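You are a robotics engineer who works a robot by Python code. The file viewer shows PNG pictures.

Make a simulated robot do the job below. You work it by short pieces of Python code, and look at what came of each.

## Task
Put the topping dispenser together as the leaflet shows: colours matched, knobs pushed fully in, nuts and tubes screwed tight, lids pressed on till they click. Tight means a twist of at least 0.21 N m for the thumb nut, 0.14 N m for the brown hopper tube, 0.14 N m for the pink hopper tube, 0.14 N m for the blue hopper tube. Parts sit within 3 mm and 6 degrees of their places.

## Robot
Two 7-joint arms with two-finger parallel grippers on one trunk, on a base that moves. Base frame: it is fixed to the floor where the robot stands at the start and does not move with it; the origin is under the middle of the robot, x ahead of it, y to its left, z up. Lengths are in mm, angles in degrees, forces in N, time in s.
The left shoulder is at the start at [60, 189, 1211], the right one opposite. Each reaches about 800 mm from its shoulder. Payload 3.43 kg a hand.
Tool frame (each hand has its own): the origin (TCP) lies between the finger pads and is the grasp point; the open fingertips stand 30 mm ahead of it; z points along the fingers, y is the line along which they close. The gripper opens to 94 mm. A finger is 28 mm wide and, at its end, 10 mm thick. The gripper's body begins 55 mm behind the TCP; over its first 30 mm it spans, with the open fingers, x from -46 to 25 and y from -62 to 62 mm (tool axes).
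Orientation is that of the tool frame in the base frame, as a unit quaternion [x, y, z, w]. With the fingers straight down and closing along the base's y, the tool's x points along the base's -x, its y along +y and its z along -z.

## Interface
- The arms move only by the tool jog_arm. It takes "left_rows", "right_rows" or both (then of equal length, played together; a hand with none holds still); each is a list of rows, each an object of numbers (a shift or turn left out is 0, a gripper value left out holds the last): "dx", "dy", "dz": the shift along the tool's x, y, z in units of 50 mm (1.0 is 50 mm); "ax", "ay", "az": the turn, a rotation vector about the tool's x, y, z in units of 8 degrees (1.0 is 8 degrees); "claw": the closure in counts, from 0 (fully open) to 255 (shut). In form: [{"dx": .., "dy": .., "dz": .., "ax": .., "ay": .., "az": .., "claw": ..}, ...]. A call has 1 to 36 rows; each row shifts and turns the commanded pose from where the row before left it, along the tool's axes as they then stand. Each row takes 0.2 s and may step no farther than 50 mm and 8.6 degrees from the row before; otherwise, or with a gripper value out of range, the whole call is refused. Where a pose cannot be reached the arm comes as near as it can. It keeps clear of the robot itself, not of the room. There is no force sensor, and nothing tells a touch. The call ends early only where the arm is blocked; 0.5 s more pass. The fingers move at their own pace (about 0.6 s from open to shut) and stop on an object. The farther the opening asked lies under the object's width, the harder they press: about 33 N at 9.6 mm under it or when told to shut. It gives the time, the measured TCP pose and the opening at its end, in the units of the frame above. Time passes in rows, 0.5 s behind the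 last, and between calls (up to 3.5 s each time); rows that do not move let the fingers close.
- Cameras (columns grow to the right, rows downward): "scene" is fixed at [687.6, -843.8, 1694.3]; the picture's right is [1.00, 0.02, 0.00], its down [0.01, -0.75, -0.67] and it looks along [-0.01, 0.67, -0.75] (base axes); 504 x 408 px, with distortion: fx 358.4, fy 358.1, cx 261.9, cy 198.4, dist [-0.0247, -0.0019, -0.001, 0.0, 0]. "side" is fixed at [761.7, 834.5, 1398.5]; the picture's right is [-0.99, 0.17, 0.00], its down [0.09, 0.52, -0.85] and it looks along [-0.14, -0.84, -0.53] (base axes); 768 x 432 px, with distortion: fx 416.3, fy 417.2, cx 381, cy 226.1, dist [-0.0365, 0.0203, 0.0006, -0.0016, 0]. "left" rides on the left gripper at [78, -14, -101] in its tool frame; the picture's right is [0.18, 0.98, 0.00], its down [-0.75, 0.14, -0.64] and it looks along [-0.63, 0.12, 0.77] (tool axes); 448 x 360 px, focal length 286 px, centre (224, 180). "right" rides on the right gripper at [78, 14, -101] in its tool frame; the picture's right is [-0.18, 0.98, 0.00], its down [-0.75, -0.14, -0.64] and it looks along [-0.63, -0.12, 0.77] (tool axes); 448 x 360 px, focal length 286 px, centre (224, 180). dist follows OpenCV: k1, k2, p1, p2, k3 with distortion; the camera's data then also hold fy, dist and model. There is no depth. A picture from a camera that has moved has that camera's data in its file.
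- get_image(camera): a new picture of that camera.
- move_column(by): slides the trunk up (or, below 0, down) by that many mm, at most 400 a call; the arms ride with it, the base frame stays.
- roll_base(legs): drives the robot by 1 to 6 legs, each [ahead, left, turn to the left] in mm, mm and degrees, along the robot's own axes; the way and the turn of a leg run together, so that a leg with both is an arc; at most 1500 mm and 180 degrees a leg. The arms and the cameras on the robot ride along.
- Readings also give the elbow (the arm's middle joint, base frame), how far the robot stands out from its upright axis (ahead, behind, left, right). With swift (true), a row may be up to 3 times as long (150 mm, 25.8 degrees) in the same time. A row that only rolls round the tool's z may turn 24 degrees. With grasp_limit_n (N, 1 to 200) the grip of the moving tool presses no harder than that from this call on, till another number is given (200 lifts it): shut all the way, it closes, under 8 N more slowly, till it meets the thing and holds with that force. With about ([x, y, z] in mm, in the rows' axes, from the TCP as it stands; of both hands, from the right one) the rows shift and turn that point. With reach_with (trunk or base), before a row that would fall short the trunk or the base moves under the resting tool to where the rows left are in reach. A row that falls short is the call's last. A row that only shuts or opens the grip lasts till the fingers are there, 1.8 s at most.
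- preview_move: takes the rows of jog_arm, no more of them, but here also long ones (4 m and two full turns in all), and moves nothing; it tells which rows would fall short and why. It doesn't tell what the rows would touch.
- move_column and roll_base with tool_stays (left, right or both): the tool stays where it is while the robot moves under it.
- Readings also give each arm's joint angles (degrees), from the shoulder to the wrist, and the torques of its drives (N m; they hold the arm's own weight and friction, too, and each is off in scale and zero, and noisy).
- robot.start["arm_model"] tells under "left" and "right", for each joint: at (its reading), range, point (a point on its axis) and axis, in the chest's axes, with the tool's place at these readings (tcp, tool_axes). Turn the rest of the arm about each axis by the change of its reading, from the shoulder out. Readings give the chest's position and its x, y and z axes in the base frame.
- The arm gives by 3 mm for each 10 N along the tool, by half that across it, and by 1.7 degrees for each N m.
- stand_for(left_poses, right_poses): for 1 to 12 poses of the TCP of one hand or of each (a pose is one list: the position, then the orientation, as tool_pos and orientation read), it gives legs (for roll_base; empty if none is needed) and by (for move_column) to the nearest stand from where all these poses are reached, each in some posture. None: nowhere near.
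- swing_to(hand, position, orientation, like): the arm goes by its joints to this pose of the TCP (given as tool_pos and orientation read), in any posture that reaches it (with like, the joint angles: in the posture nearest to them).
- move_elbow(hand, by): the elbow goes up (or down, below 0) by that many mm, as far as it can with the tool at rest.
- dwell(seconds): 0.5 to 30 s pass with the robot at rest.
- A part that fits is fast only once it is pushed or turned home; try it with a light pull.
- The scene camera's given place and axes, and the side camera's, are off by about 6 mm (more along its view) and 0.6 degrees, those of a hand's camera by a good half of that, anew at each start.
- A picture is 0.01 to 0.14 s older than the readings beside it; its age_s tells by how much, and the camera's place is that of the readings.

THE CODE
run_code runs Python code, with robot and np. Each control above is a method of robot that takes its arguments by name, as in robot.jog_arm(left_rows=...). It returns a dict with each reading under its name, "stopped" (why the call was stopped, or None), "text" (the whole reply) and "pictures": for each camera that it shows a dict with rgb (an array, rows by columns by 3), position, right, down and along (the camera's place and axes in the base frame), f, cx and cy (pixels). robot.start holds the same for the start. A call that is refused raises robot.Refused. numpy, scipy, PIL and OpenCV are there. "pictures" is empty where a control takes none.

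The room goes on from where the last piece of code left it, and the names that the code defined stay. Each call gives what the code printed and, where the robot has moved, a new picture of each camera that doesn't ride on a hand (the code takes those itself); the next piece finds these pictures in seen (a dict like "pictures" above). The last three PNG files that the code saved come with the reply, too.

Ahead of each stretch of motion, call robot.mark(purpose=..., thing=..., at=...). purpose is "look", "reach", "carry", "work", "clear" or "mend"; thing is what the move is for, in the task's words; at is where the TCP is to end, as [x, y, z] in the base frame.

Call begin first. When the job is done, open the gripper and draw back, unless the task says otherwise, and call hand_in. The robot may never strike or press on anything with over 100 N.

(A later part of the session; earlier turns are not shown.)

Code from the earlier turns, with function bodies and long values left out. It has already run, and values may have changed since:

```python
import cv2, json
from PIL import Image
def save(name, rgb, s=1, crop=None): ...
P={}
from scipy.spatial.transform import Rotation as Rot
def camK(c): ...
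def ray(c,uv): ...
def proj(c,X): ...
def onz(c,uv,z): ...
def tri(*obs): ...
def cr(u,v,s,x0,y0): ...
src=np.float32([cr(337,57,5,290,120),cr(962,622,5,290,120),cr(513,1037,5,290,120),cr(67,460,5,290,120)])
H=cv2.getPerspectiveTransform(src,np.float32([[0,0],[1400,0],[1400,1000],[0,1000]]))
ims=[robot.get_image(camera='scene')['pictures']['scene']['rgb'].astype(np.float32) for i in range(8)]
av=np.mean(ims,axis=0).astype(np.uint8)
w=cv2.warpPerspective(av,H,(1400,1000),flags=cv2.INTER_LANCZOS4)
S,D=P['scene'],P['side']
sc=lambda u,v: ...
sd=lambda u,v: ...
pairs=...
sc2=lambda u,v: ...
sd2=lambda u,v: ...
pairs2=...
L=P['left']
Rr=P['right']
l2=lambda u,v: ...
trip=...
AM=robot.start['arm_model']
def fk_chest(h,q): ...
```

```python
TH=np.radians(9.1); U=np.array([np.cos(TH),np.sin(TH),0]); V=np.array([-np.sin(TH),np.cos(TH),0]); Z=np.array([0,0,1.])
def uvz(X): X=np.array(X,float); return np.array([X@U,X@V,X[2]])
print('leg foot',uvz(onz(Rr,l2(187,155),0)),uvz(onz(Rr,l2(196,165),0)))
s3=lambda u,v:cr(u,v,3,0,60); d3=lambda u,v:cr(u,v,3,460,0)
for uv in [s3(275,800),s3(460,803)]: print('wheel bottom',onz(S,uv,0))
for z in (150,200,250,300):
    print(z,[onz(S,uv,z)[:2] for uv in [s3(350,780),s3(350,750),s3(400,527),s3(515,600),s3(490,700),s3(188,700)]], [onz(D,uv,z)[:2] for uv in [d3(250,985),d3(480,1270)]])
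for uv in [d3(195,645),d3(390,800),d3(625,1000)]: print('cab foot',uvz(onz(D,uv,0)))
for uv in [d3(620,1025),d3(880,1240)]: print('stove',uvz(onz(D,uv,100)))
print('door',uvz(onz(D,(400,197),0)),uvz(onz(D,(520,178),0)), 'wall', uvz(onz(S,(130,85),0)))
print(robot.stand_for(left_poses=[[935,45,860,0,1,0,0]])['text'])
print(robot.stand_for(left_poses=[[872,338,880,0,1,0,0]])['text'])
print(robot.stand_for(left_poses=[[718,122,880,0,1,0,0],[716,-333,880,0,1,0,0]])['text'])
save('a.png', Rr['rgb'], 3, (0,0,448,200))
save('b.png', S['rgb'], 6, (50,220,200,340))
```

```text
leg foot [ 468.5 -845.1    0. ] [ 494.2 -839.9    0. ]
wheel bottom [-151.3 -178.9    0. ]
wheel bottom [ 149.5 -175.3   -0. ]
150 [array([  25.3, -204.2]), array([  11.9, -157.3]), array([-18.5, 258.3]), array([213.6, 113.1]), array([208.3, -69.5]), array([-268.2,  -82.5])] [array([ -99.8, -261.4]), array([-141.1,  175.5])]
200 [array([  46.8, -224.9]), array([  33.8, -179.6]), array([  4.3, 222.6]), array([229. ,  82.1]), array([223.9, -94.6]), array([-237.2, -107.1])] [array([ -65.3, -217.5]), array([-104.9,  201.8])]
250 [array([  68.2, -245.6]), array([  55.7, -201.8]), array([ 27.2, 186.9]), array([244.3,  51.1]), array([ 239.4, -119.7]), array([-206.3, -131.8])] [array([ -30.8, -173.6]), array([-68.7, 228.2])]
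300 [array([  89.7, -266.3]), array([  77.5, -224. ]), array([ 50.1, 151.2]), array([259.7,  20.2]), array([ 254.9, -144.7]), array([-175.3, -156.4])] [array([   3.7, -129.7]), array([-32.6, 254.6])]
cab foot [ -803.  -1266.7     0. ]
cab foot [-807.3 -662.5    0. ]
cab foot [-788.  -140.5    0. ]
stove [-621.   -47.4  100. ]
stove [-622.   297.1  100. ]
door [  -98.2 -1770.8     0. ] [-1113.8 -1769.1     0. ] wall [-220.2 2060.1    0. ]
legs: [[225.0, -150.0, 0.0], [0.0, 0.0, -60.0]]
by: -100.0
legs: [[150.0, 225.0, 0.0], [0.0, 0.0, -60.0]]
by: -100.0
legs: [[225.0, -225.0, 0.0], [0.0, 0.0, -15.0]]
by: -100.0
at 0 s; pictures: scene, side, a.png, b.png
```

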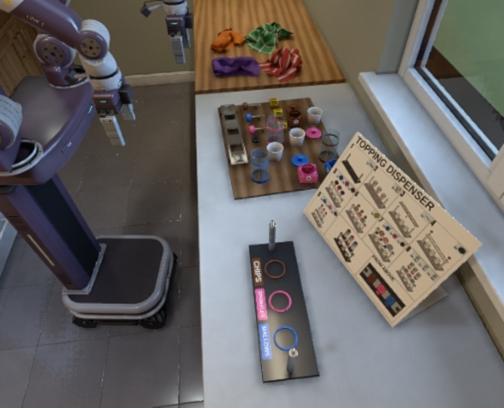

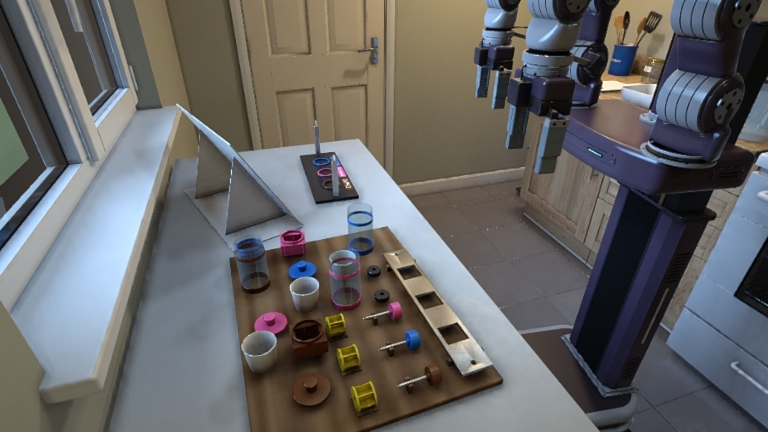

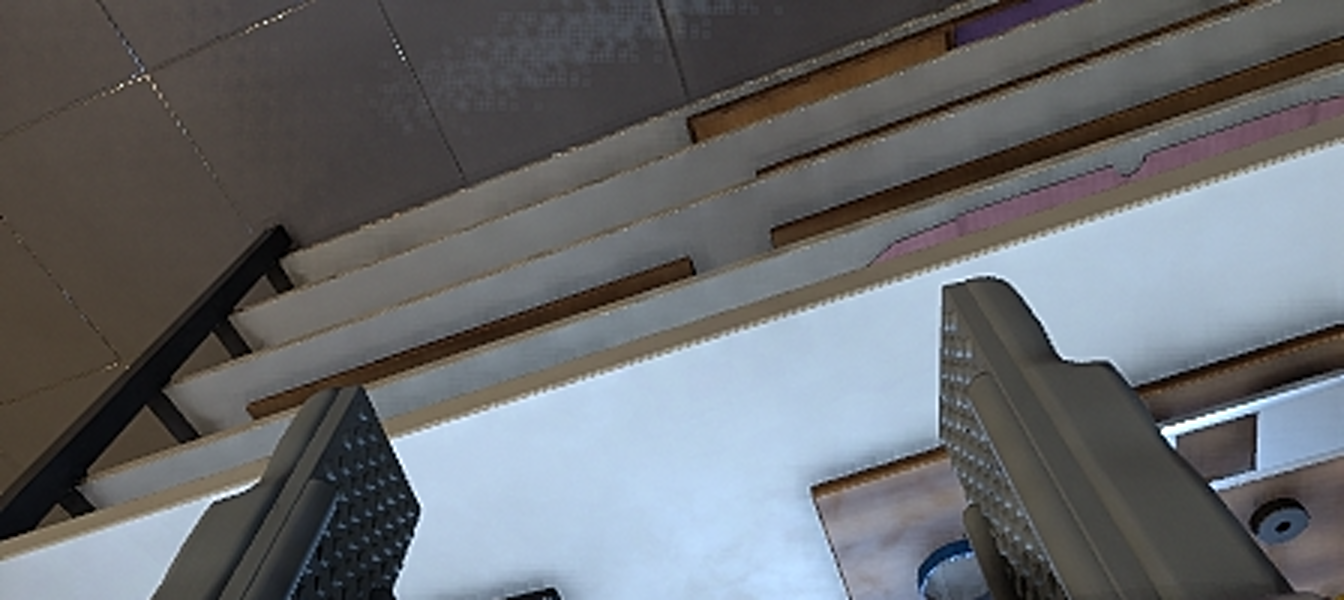

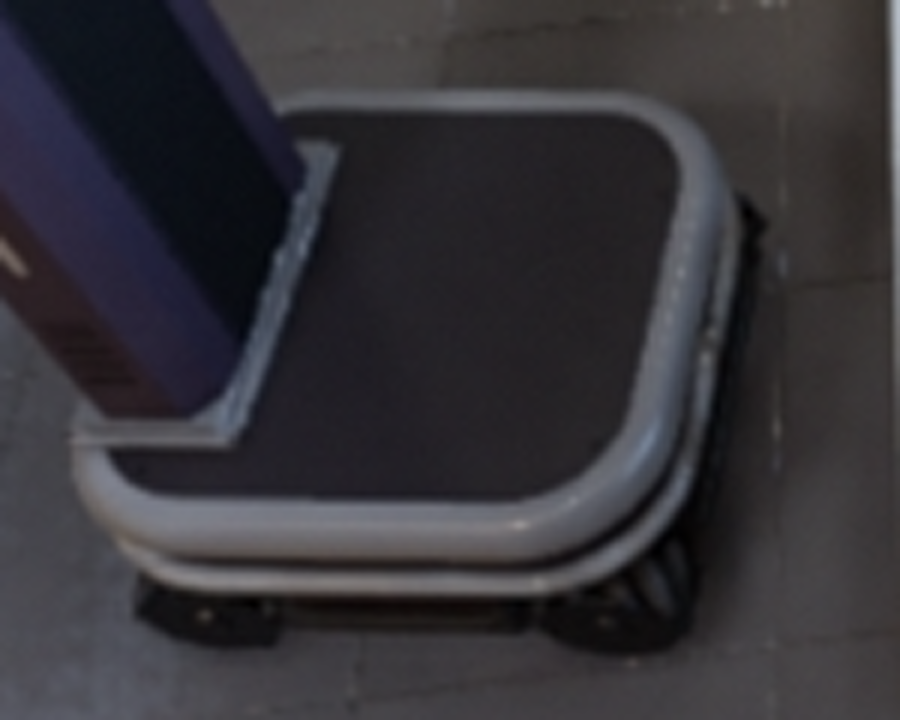

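```python
import pickle
ST={'r':robot.start}
def upd(r):
    ST['r']=r
    if r.get('stopped'): print('STOPPED:',r['stopped'])
    return r
def pose(h='left',r=None):
    r=r or ST['r']; return np.array(r[h+'_tool_pos'],float), Rot.from_quat(r[h+'_orientation']).as_matrix()
R0=np.diag([-1.,1,-1])
def Rz(a): return Rot.from_euler('z',a,degrees=True).as_matrix()
def down(psi): return Rz(psi)@R0
def yaw_of(R): return np.degrees(np.arctan2(-R[1,0],-R[0,0]))
def show(h='left'):
    r=ST['r']; p,R=pose(h)
    print('t',r['time'],'p',np.round(p,2).tolist(),'yaw %.2f'%yaw_of(R),'zaxis(deg)',np.round(np.degrees(R[:2,2]),2).tolist(),'w',r[h+'_gripper_width'],'\n   q',r[h+'_joint angles'],'tau',r[h+'_joint torques'],'base',r['robot x, y, heading'],'chest',r['chest position'])
VIEWS=[]
def snap(h='left',n=1):
    rs=[robot.get_image(camera=h) for i in range(n)]
    r=rs[-1]; c=dict(r['pictures'][h])
    if n>1: c['rgb']=np.mean([x['pictures'][h]['rgb'].astype(np.float32) for x in rs],axis=0).round().astype(np.uint8)
    if 'left_tool_pos' in r: ST['r']=r
    c['name']=h
    if h in('left','right'):
        c['tp'],c['tR']=pose(h); c['w']=ST['r'][h+'_gripper_width']
    c['id']=len(VIEWS); VIEWS.append(c); return c
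L0=snap('left',4); S0=snap('scene',4); D0=snap('side',4); RR0=snap('right',4)
def leg_to(u,v,head=-80.9):
    x,y,h=ST['r']['robot x, y, heading']; t=u*U+v*V
    d=Rz(-h)@np.array([t[0]-x,t[1]-y,0]); th=np.radians(head-h)
    if abs(th)>1e-4: d=Rz(-np.degrees(th)/2)@d*(th/2)/np.sin(th/2)
    return [float(round(d[0],1)),float(round(d[1],1)),float(round(np.degrees(th),2))]
robot.mark(purpose='reach',thing='cup',at=[872,338,885])
upd(robot.move_column(by=80)); show()
lg=leg_to(110,170); print(lg)
upd(robot.roll_base(legs=[lg])); show()
print(uvz(ST['r']['robot x, y, heading']), ST['r']['stands out'])
print(ST['r']['text'])
```

```text
t 1.5 p [420.8, 259.6, 1252.8] yaw -0.00 zaxis(deg) [-0.11, 0.0] w 94.0 
   q [11.2, 18.1, -2.7, 109.7, 0.0, 54.9, -11.2] tau [0.36, -10.4, -8.23, -4.6, 0.11, 0.0, -0.07] base [-4.1, 0.2, 0.0] chest [2.2, 0.7, 1291.7]
[-59.6, 213.8, -80.9]
t 5.3 p [408.0, -188.3, 1253.7] yaw -81.24 zaxis(deg) [0.0, 0.0] w 94.0 
   q [11.2, 18.1, -2.7, 109.6, 0.0, 55.0, -11.2] tau [0.18, -11.02, -8.08, -4.37, 0.15, -0.08, -0.08] base [83.5, 185.0, -81.3] chest [86.4, 184.0, 1291.4]
[111.7 169.5 -81.3] [467.0, 265.0, 323.0, 267.0]
time: 5.3
left_tool_pos: [408.0, -188.3, 1253.7]
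left_orientation: [0.651, 0.759, 0.0, 0.0]
left_gripper_width: 94.0
left_joint angles: [11.2, 18.1, -2.7, 109.6, 0.0, 55.0, -11.2]
left_joint torques: [0.18, -11.02, -8.08, -4.37, 0.15, -0.08, -0.08]
left_elbow: [322.7, 37.4, 1584.6]
right_tool_pos: [15.9, -158.6, 1241.5]
right_orientation: [0.649, 0.761, 0.001, -0.001]
right_gripper_width: 93.9
right_joint angles: [-14.0, -0.5, 7.3, 125.5, 0.0, 47.8, 13.9]
right_joint torques: [-0.49, -5.43, -6.44, -4.08, 0.1, 0.13, 0.07]
right_elbow: [-73.1, 44.5, 1606.5]
trunk travel left (down, up): [-863.0, 127.0]
robot x, y, heading: [83.5, 185.0, -81.3]
stands out: [467.0, 265.0, 323.0, 267.0]
chest position: [86.4, 184.0, 1291.4]
chest axes: [[0.1555, -0.9878, -0.0011], [0.9878, 0.1555, -0.0007], [0.0008, -0.001, 1.0]]
at 5 s; pictures: scene, side
```

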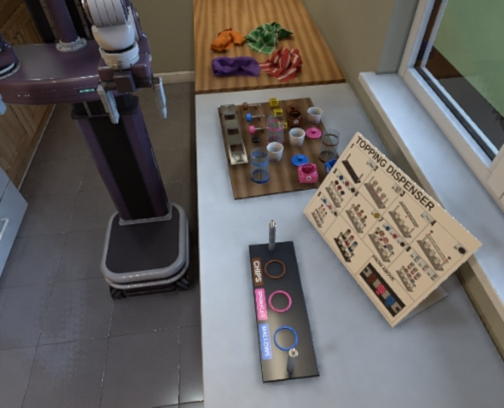

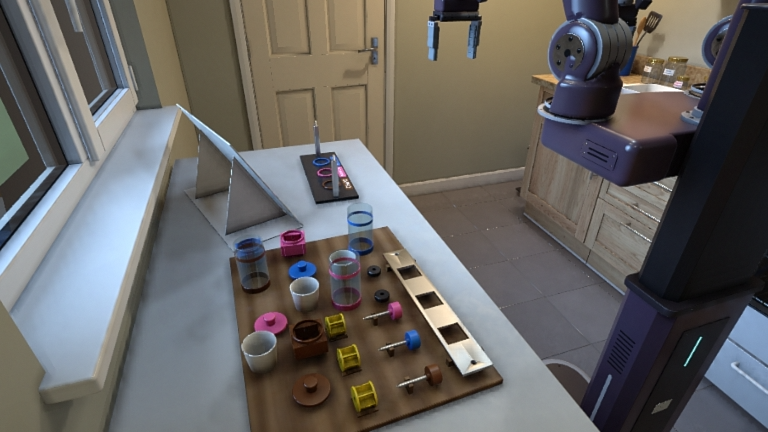

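```python
def rel(c):
    return c['tR'].T@(np.array(c['position'])-c['tp']), np.round(c['tR'].T@np.stack([c['right'],c['down'],c['along']]).T,4).T.tolist()
L1=snap('left',4)
print(rel(L0)); print(rel(L1))
lg=leg_to(203,170); print(lg)
upd(robot.roll_base(legs=[lg])); show()
print(uvz(ST['r']['robot x, y, heading']), ST['r']['stands out'])
L2=snap('left',4); print(rel(L2))
save('a.png',L2['rgb'],2)
```

```text
(array([  76.6,  -14.3, -101.6]), [[0.1842, 0.9829, 0.001], [-0.7539, 0.1418, -0.6415], [-0.6307, 0.1174, 0.7671]])
(array([  77.5,  -13.8, -102.3]), [[0.1874, 0.9823, 0.0005], [-0.7547, 0.1442, -0.64], [-0.6289, 0.1196, 0.7683]])
[-0.9, 91.3, 0.4]
t 6.9 p [503.2, -171.4, 1252.5] yaw -80.67 zaxis(deg) [-0.17, 0.15] w 94.0 
   q [11.2, 18.1, -2.7, 109.6, 0.0, 55.0, -11.3] tau [-0.46, -11.02, -8.23, -4.51, 0.18, 0.0, -0.08] base [173.1, 198.8, -80.8] chest [179.9, 199.9, 1291.3]
[202.4 168.9 -80.8] [467.0, 265.0, 326.0, 265.0]
(array([  79.3,  -12.8, -101.1]), [[0.1848, 0.9828, 0.0008], [-0.7519, 0.142, -0.6438], [-0.6328, 0.1184, 0.7653]])
at 7 s; pictures: scene, side, a.png
```

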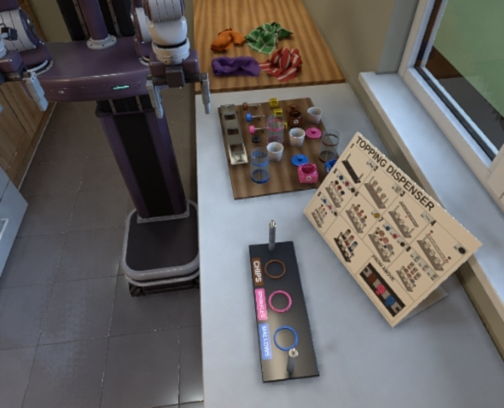

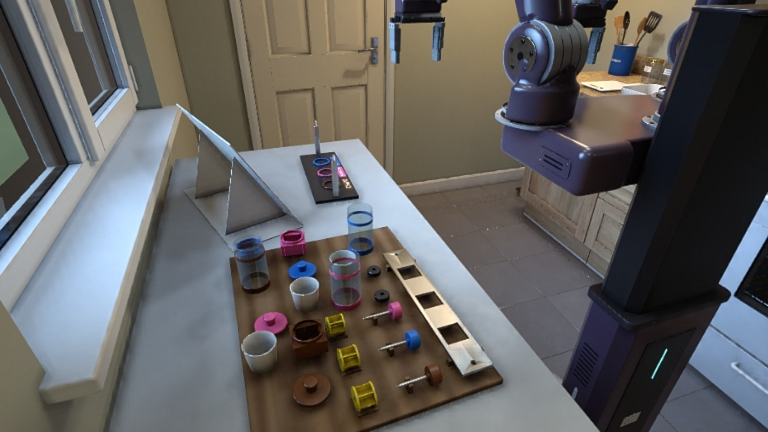

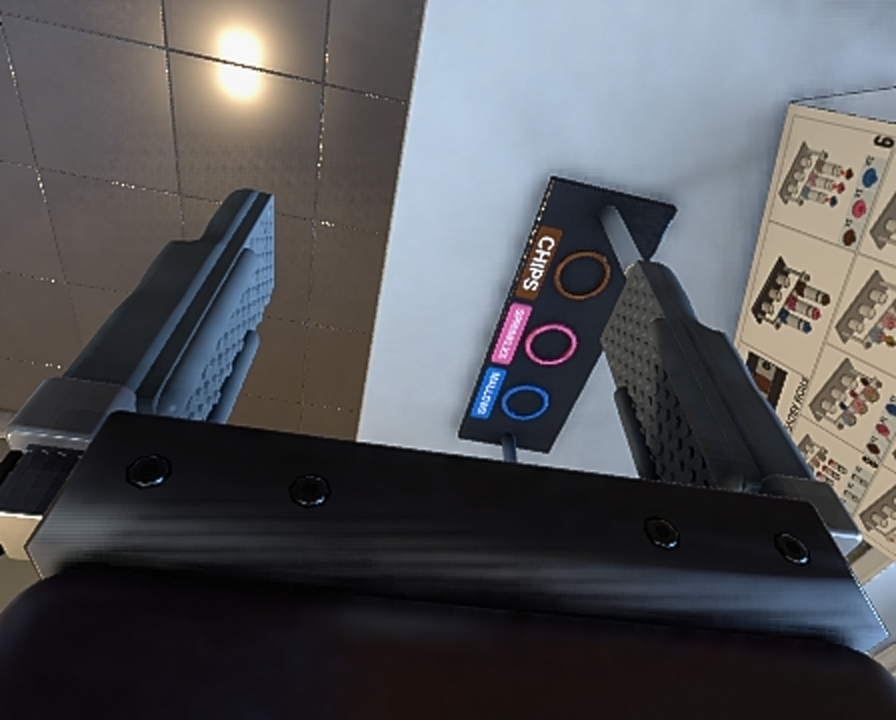

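```python
np.set_printoptions(precision=2, suppress=True, linewidth=170)
for c in (L0,L1,L2):
    print(c['position'],np.round(c['right'],4).tolist(),np.round(c['down'],4).tolist(),np.round(c['along'],4).tolist(), c['tp'])
r=robot.get_image(camera='left'); print(r.keys()); print(r['text'])
def fk_world(h='left',r=None):
    r=r or ST['r']; p,R,_=fk_chest(h,r[h+'_joint angles']); A=np.array(r['chest axes']).T
    return A@p+np.array(r['chest position']), A@R
print(fk_world('left',robot.start)[0], fk_world()[0])
from scipy.spatial.transform import Slerp
def mkrows(p0,R0_,poses,claws=None):
    rows=[];p,R=p0,R0_
    for i,(pp,RR) in enumerate(poses):
        d=R.T@(pp-p)/50; a=Rot.from_matrix(R.T@RR).as_rotvec(degrees=True)/8
        row=dict(dx=float(d[0]),dy=float(d[1]),dz=float(d[2]),ax=float(a[0]),ay=float(a[1]),az=float(a[2]))
        if claws is not None and claws[i] is not None: row['claw']=int(round(claws[i]))
        rows.append(row);p,R=pp,RR
    return rows
p,R=pose()
pv=robot.preview_move(left_rows=mkrows(p,R,[(np.array([650,50,1100.]),down(-20)),(np.array([860,330,1000.]),down(20)),(np.array([872,338,880.]),down(20))]))
print(pv)
save('a.png',L2['rgb'],5,(355,40,448,250))
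```

```text
[ 342.6  247.  1275.4] [-0.1842, 0.9829, -0.0006] [0.7552, 0.1418, 0.64] [0.6292, 0.1174, -0.7684] [ 419.   261.3 1173.6]
[ 382.6 -113.8 1356. ] [0.9423, 0.3348, -0.0005] [0.2575, -0.7239, 0.64] [0.214, -0.6033, -0.7683] [ 408.  -188.3 1253.7]
[ 478.   -95.5 1353.9] [0.9398, 0.3417, -0.0028] [0.264, -0.7206, 0.6411] [0.2171, -0.6032, -0.7675] [ 503.2 -171.4 1252.5]
dict_keys(['stopped', 'text', 'taken', 'pictures'])
taken
[ 418.17  259.63 1174.29] [ 503.96 -170.45 1254.09]
{'stopped': None, 'text': 'every row is in reach', 'every row is in reach': '', 'pictures': {}}
at 7 s; pictures: scene, side, a.png
```

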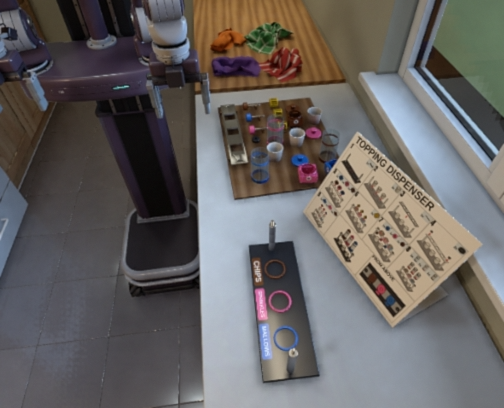

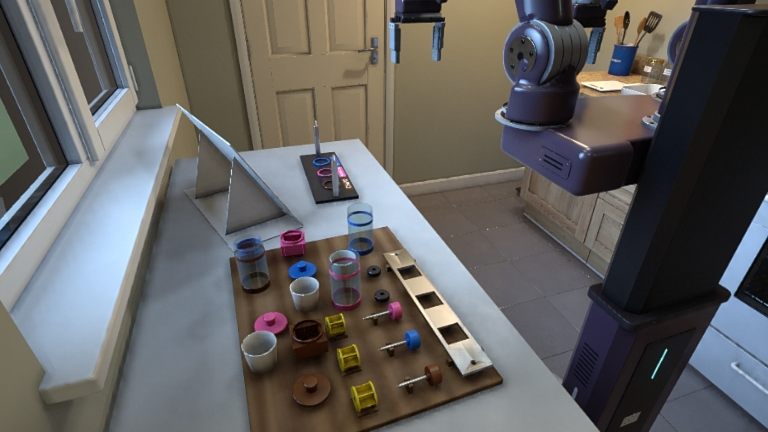

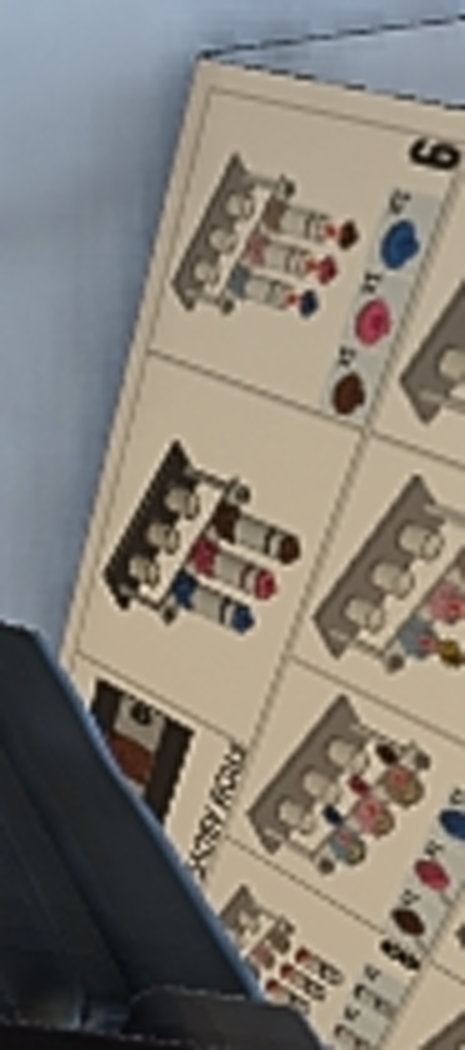

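```python
CMD={'p':None,'R':None}
def meas(h='left'):
    p,R=pose(h); p2,R2=fk_world(h); return (p+p2)/2,(yaw_of(R)+yaw_of(R2))/2 if abs(yaw_of(R)-yaw_of(R2))<10 else yaw_of(R)
pm,ym=meas(); CMD['p']=pm; CMD['yaw']=ym; CMD['R']=down(ym); CMD['claw']=0
LOG=[]
def path(wps,v=42,w=7.8,blend=40,vend=None,start=None):
    """wps: list of (xyz,yaw). Rounded corners, eased ends. Returns list of (p,yaw)."""
    s0=start or (CMD['p'],CMD['yaw'])
    k=v/w
    pts=[np.r_[s0[0],s0[1]*k]]+[np.r_[np.array(p,float),y*k] for p,y in wps]
    dense=[pts[0]]
    for i in range(1,len(pts)-1):
        a,b,c=pts[i-1],pts[i],pts[i+1]
        la,lc=np.linalg.norm(b-a),np.linalg.norm(c-b)
        ra,rc=min(blend,la*.5),min(blend,lc*.5)
        A=b+(a-b)/la*ra; C=b+(c-b)/lc*rc
        for t in np.linspace(0,1,12): dense.append((1-t)**2*A+2*t*(1-t)*b+t*t*C)
    dense.append(pts[-1]); dense=np.array(dense)
    d=np.diff(dense,axis=0); seg=np.maximum(np.linalg.norm(d[:,:3],axis=1),np.abs(d[:,3]))+1e-9
    s=np.r_[0,np.cumsum(seg)]; Ltot=s[-1]
    ve=vend or v*0.3
    n=1
    while True:
        i=np.arange(n); prof=np.minimum(np.minimum(v,v*0.35*(i+1)),ve*(1+1.0*(n-1-i)))
        if prof.sum()>=Ltot: break
        n+=1
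    ss=np.cumsum(prof)/prof.sum()*Ltot
    out=np.stack([np.interp(ss,s,dense[:,j]) for j in range(4)],1)
    return [(o[:3],o[3]/k) for o in out]
def claw_of(width): return float(np.clip((94-width)/94*255,0,255))
def run(poses,claws=None,check=True,quiet=False,**kw):
    PR=[(np.array(p,float),down(y) if np.isscalar(y) else y) for p,y in poses]
    rows=mkrows(CMD['p'],CMD['R'],PR,claws)
    if check:
        pv=robot.preview_move(left_rows=rows[:36])
        if 'every row is in reach' not in pv['text']: print('PREVIEW:',pv['text']); raise RuntimeError('reach')
    for i in range(0,len(rows),36):
        r=upd(robot.jog_arm(left_rows=rows[i:i+36],**kw))
        if r.get('stopped'): show(); print(r['text']); raise RuntimeError('stopped')
    CMD['p'],CMD['R']=PR[-1]; 
    if np.isscalar(poses[-1][1]): CMD['yaw']=poses[-1][1]
    if claws is not None and any(c is not None for c in claws): CMD['claw']=[c for c in claws if c is not None][-1]
    p,R=pose(); p2,R2=fk_world()
    LOG.append(dict(cmd=CMD['p'].copy(),R=CMD['R'].copy(),r={k:v for k,v in r.items() if k!='pictures'}))
    if not quiet:
        print('t',r['time'],'cmd',CMD['p'],'%.2f'%CMD['yaw'],'| read-cmd',p-CMD['p'],'fk-cmd',p2-CMD['p'],'rot',Rot.from_matrix(R@CMD['R'].T).as_rotvec(degrees=True),Rot.from_matrix(R2@CMD['R'].T).as_rotvec(degrees=True),'w',r['left_gripper_width'])
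        print('    q',r['left_joint angles'],'tau',r['left_joint torques'],'chest',r['chest position'])
    return r
def go(wps,width=None,**kw):
    pk={k:kw.pop(k) for k in ('v','w','blend','vend') if k in kw}
    ps=path(wps,**pk); cl=None
    if width is not None: cl=[claw_of(width)]+[None]*(len(ps)-1)
    return run(ps,cl,**kw)
def look(n=3):
    c=snap('left',n); c['cp']=CMD['p'].copy(); c['cR']=CMD['R'].copy(); c['fp'],c['fR']=fk_world(); c['base']=ST['r']['robot x, y, heading']
    print('view',c['id'],'cam in cmd frame',CMD['R'].T@(c['position']-CMD['p']))
    return c
robot.mark(purpose='reach',thing='cup',at=[872,338,892])
go([((680,110,1090),-12)])
c=look(); save('a.png',c['rgb'],2.5)
```

```text
t 10.2 cmd [ 680.  110. 1090.] -12.00 | read-cmd [-3.2  0.7  0.9] fk-cmd [-3.12  0.14  0.7 ] rot [0.24 0.09 0.07] [0.03 0.22 0.16] w 94.0
    q [69.2, 23.7, 14.2, 122.9, -0.1, 19.4, -0.3] tau [-0.27, -11.31, -7.63, -2.14, 0.01, 0.01, -0.01] chest [177.9, 199.0, 1290.2]
view 6 cam in cmd frame [  79.7   -13.67 -103.  ]
at 10 s; pictures: scene, side, a.png
```

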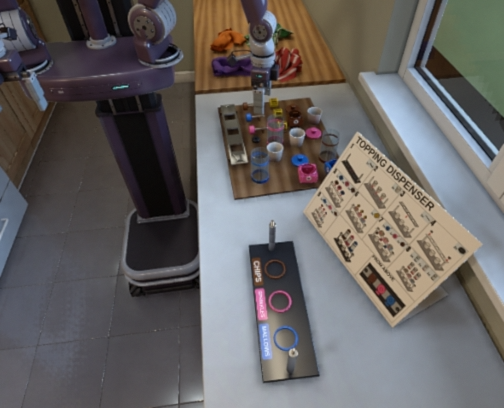

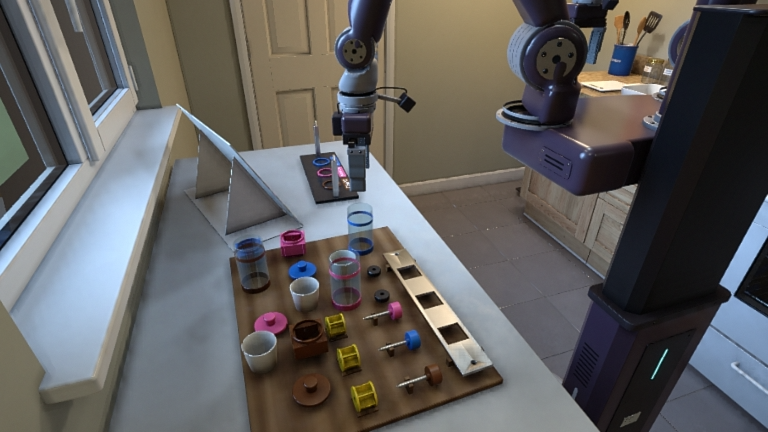

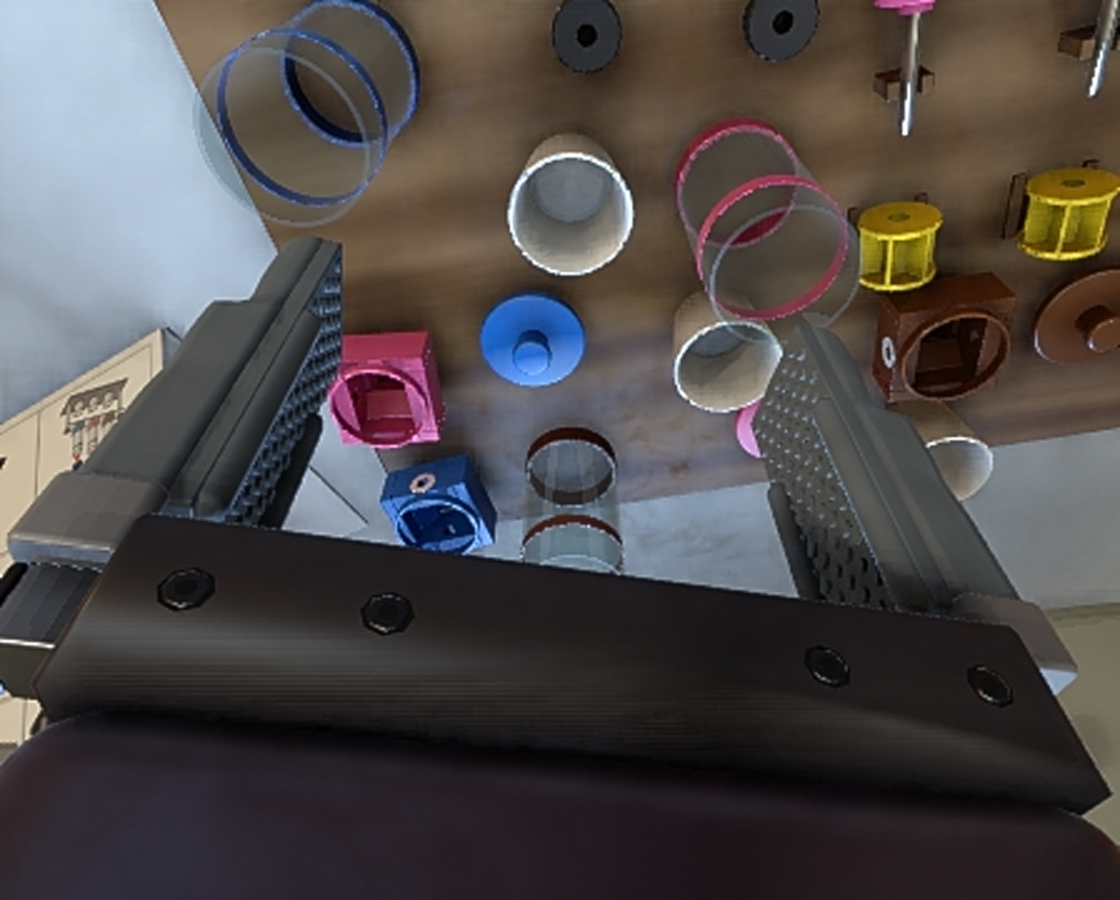

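```python
A1=c
save('a.png',c['rgb'],9,(120,105,260,235))
save('b.png',c['rgb'],9,(320,0,448,170))
f=lambda u,v:cr(u,v,2.5,0,0)
print('cup1',tri((A1,f(571,213)),(S,sc(491,437)),(D,sd(490,272))), onz(A1,f(571,213),882))
print('cup2',tri((A1,f(728,366)),(S,sc(645,338)),(D,sd(338,386))), onz(A1,f(728,366),882))
print('cup3',onz(A1,f(950,468),882))
print('bluelid',tri((A1,f(532,354)),(S,sc(667,508)),(D,sd(329,293))))
print('nut2',tri((A1,f(782,24)),(L0,l2(342,306))),tri((A1,f(782,24)),(D,sd(648,415))))
print('nut1',tri((A1,f(586,35)),(D,sd(615,318))))
print('brown housing',onz(A1,f(955,356),880),'pink',onz(A1,f(378,407),880),'blue',onz(A1,f(437,528),880))
```

```text
cup1 (array([718.95, 118.28, 882.77]), [2.9, 1.9, 2.6]) [720.44 115.38 882.  ]
cup2 (array([799.57, 198.55, 883.02]), [3.5, 1.9, 2.7]) [802.59 195.18 882.  ]
cup3 [875.56 332.34 882.  ]
bluelid (array([805.53,  94.83, 860.56]), [1.3, 1.4, 1.9])
nut2 (array([655.63, 206.43, 838.19]), [1.5, 0.9]) (array([654.65, 205.87, 846.14]), [0.7, 0.3])
nut1 (array([657.9 , 123.05, 844.38]), [0.2, 0.1])
brown housing [800.53 311.47 880.  ] pink [825.82   9.43 880.  ] blue [919.91  28.91 880.  ]
at 10 s; pictures: a.png, b.png
```

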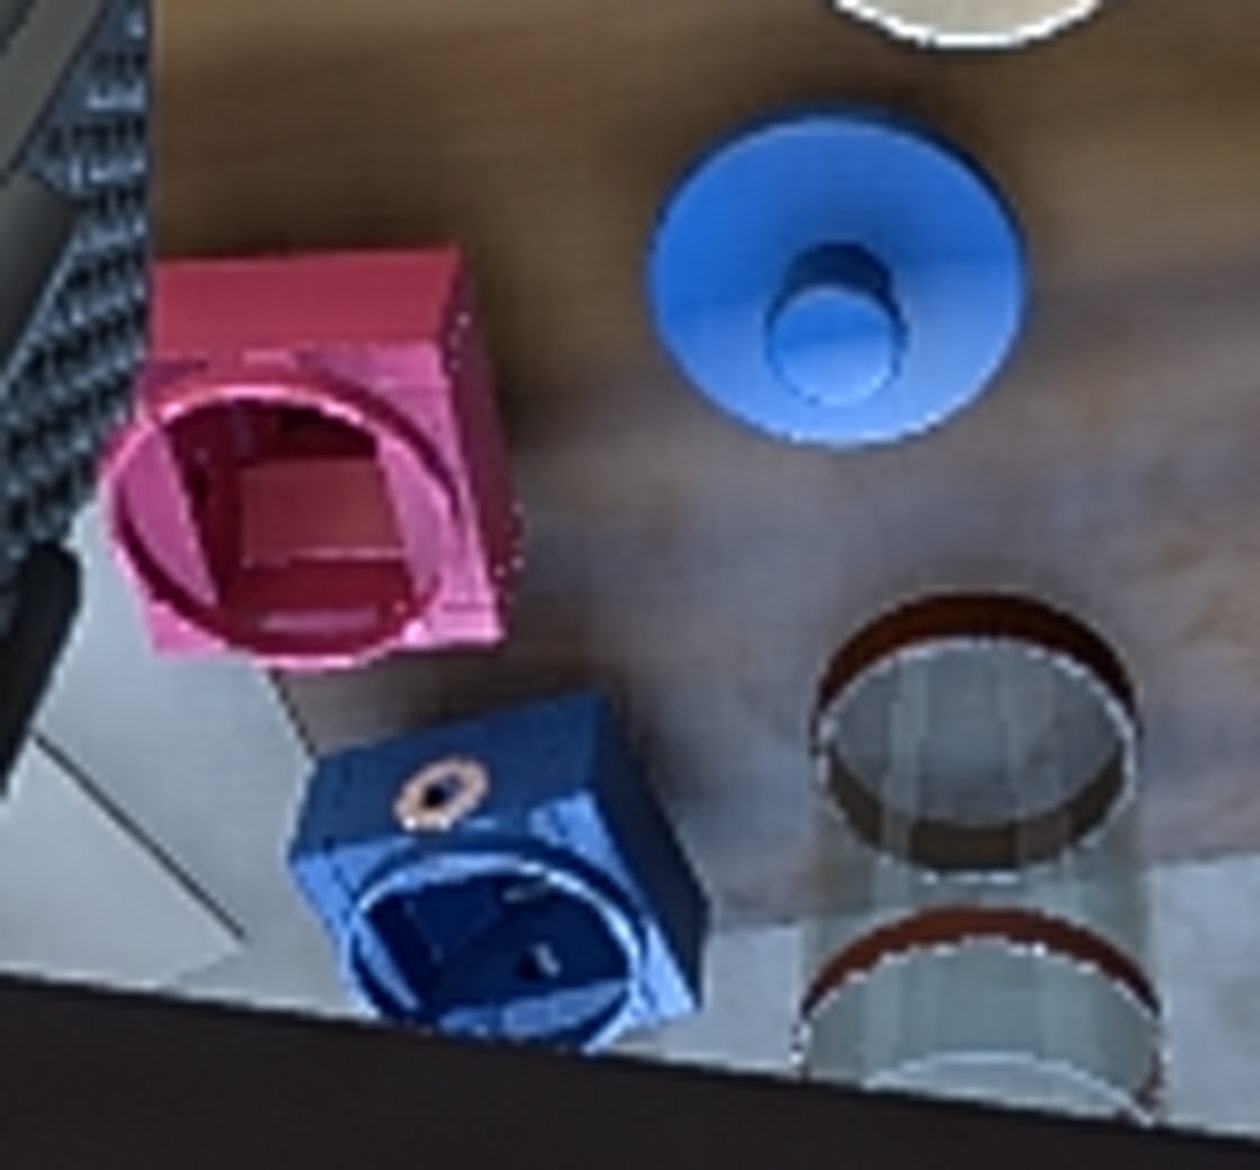

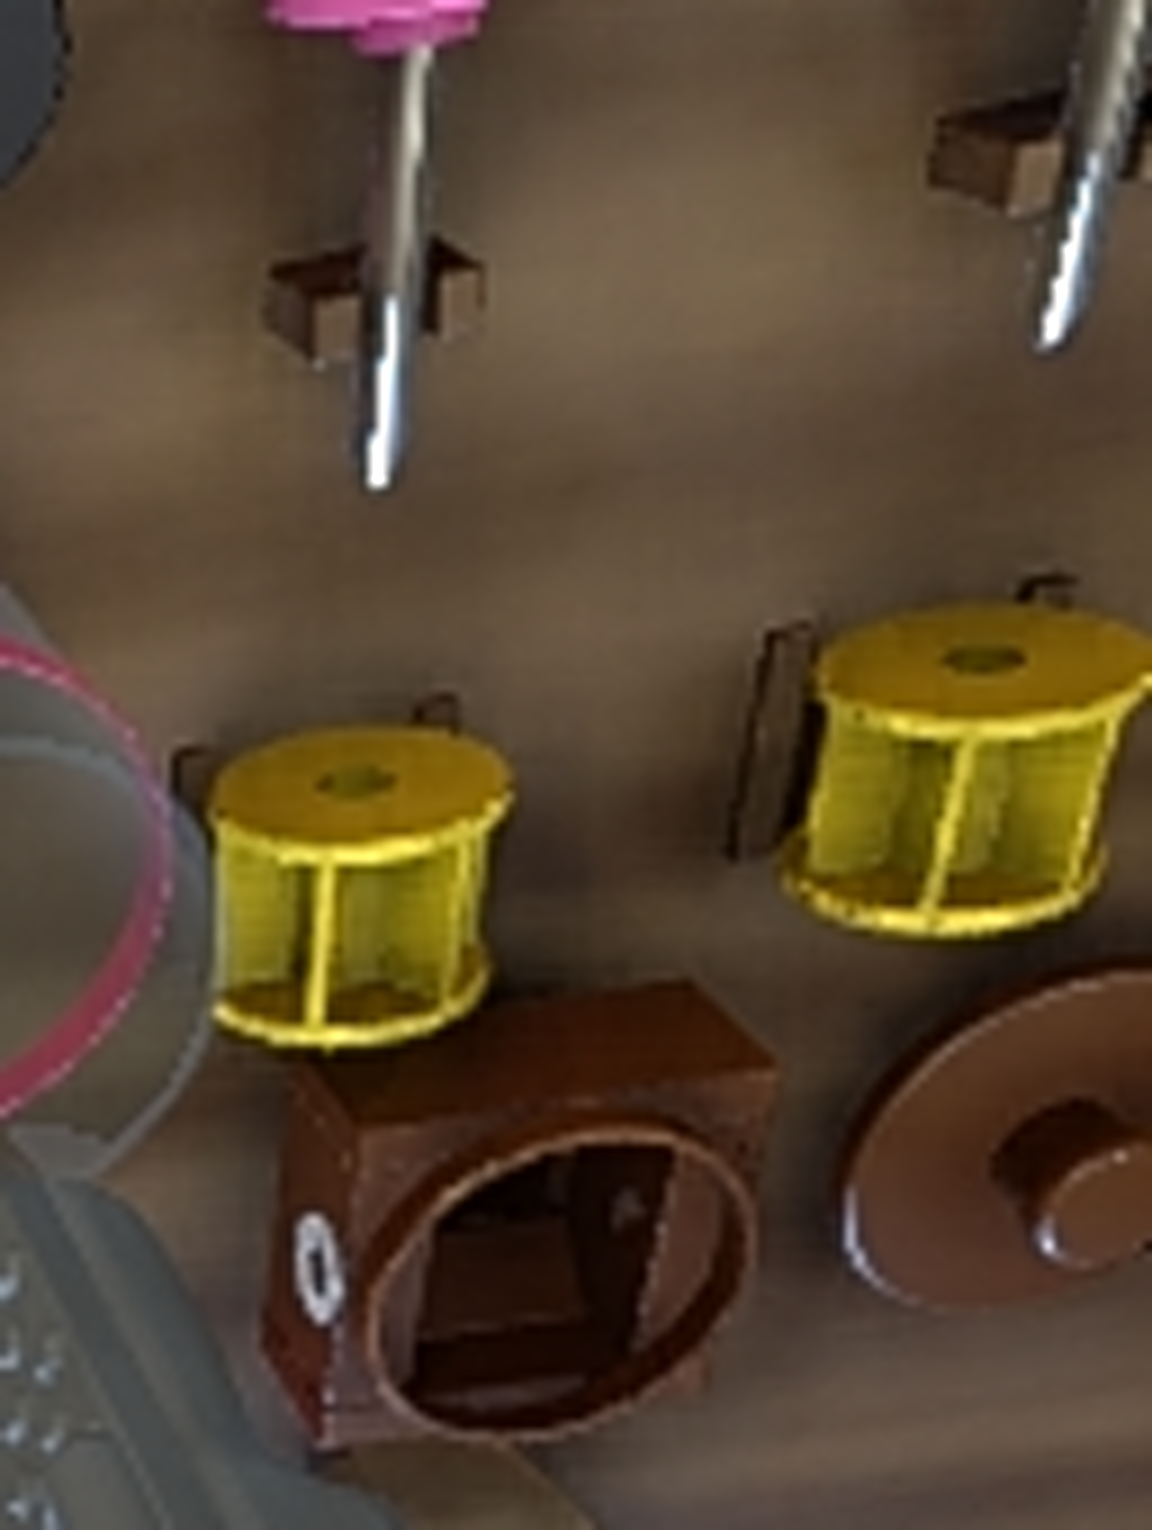

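```python
go([((855,322,985),-12)])
A2=c=look(); save('a.png',c['rgb'],2.5)
```

```text
t 12.7 cmd [855. 322. 985.] -12.00 | read-cmd [-3.6  2.3 -0.2] fk-cmd [-3.56  3.01  0.97] rot [0.04 0.34 0.07] [-0.07  0.28  0.08] w 94.0
    q [98.1, 65.6, 4.0, 71.3, -0.1, 39.3, -29.3] tau [0.12, -18.59, -10.04, -3.53, -0.01, -0.08, -0.05] chest [177.2, 201.9, 1291.2]
view 7 cam in cmd frame [  79.12  -11.6  -103.2 ]
at 13 s; pictures: scene, side, a.png
```

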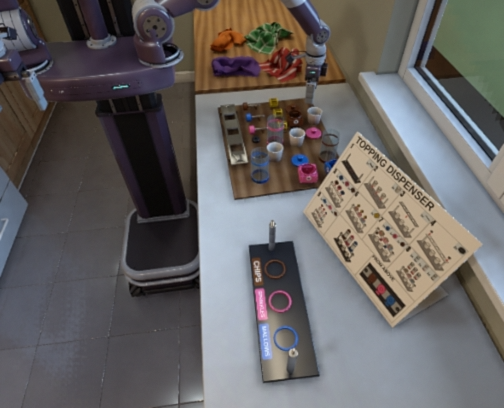

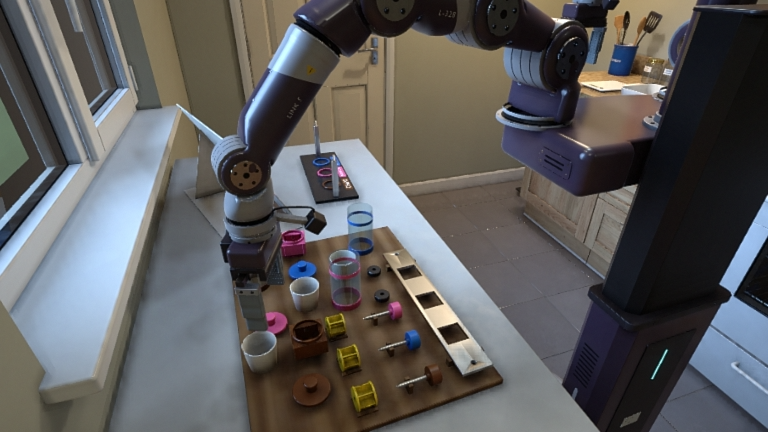

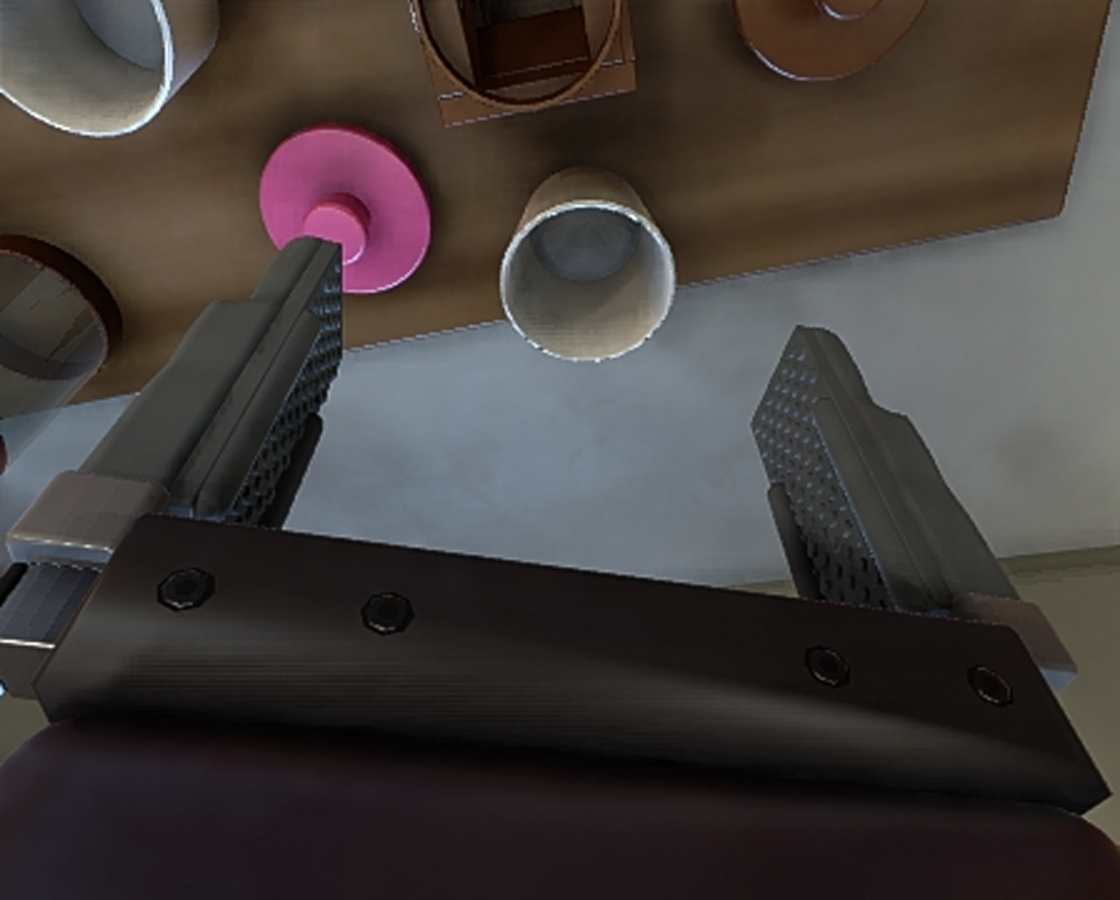

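```python
from scipy.ndimage import map_coordinates, gaussian_filter
from scipy.spatial.transform import Rotation as Rot
def ortho(M):
    u,s,vt=np.linalg.svd(M); return u@vt
NOM_R=ortho(np.mean([c['tR'].T@np.stack([c['right'],c['down'],c['along']]).T for c in (L0,L1,L2,A1,A2)],axis=0)) # columns right,down,along in tool
NOM_p=np.array([78.,-13.8,-101.3])
print(NOM_R.T.round(4).tolist())
def mkcam(c,p,Rc):
    d=dict(c); d['position']=np.array(p,float); d['right'],d['down'],d['along']=Rc[:,0],Rc[:,1],Rc[:,2]; return d
def overlay(c,curves,name,s=4,crop=None,gain=1.0,pts=None,gamma=1.0,ret=False):
    im=c['rgb']; x0=y0=0
    if crop is not None:
        x0,y0,x1,y1=[int(v) for v in crop]; x0=max(x0,0);y0=max(y0,0); im=im[y0:y1,x0:x1]
    im=(np.clip((im/255.)**gamma*gain,0,1)*255).astype(np.uint8)
    im=cv2.resize(im,None,fx=s,fy=s,interpolation=cv2.INTER_CUBIC)
    cols=[(0,255,0),(255,255,0),(0,255,255),(255,0,0),(255,0,255),(255,128,0)]
    for i,X in enumerate(curves):
        uv=(proj(c,X)-[x0,y0]+.5)*s-.5
        for u,v in uv:
            if abs(u)<1e4 and abs(v)<1e4: cv2.circle(im,(int(round(u*8)),int(round(v*8))),10 if len(uv)>8 else 22,cols[i%6],-1,cv2.LINE_AA,3)
    if pts is not None:
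        for u,v in (np.array(pts)-[x0,y0]+.5)*s-.5: cv2.circle(im,(int(round(u*8)),int(round(v*8))),10,(255,0,0),-1,cv2.LINE_AA,3)
    if ret: return im
    Image.fromarray(im).save(name)
def circ(C,r,n=48,a0=0,a1=360,ax=None):
    t=np.radians(np.linspace(a0,a1,n,endpoint=(a1-a0)%360!=0))
    e1,e2=(np.array([1.,0,0]),np.array([0,1.,0])) if ax is None else ax
    return np.array(C,float)+r*(np.outer(np.cos(t),e1)+np.outer(np.sin(t),e2))
def seg(A,B,n=12,m=0.0):
    t=np.linspace(m,1-m,n)[:,None]; return np.array(A,float)*(1-t)+np.array(B,float)*t
tc=mkcam(A2,NOM_p,NOM_R)
tips=np.array([[14,-47,30],[-14,-47,30],[14,47,30],[-14,47,30],[14,-57,30],[14,57,30.]])
print(proj(tc,tips))
tc1=mkcam(L2,NOM_p,NOM_R)
overlay(tc,[tips],'a.png',10,(70,85,160,215),gamma=.6)
overlay(tc,[tips],'b.png',10,(290,120,400,250),gamma=.6)
```

```text
[[0.1853, 0.9827, 0.0015], [-0.7537, 0.1431, -0.6415], [-0.6306, 0.1177, 0.7672]]
[[131.78  95.16]
 [132.72 143.77]
 [316.69 127.41]
 [297.89 169.35]
 [110.34  91.42]
 [334.75 130.56]]
at 13 s; pictures: a.png, b.png
```

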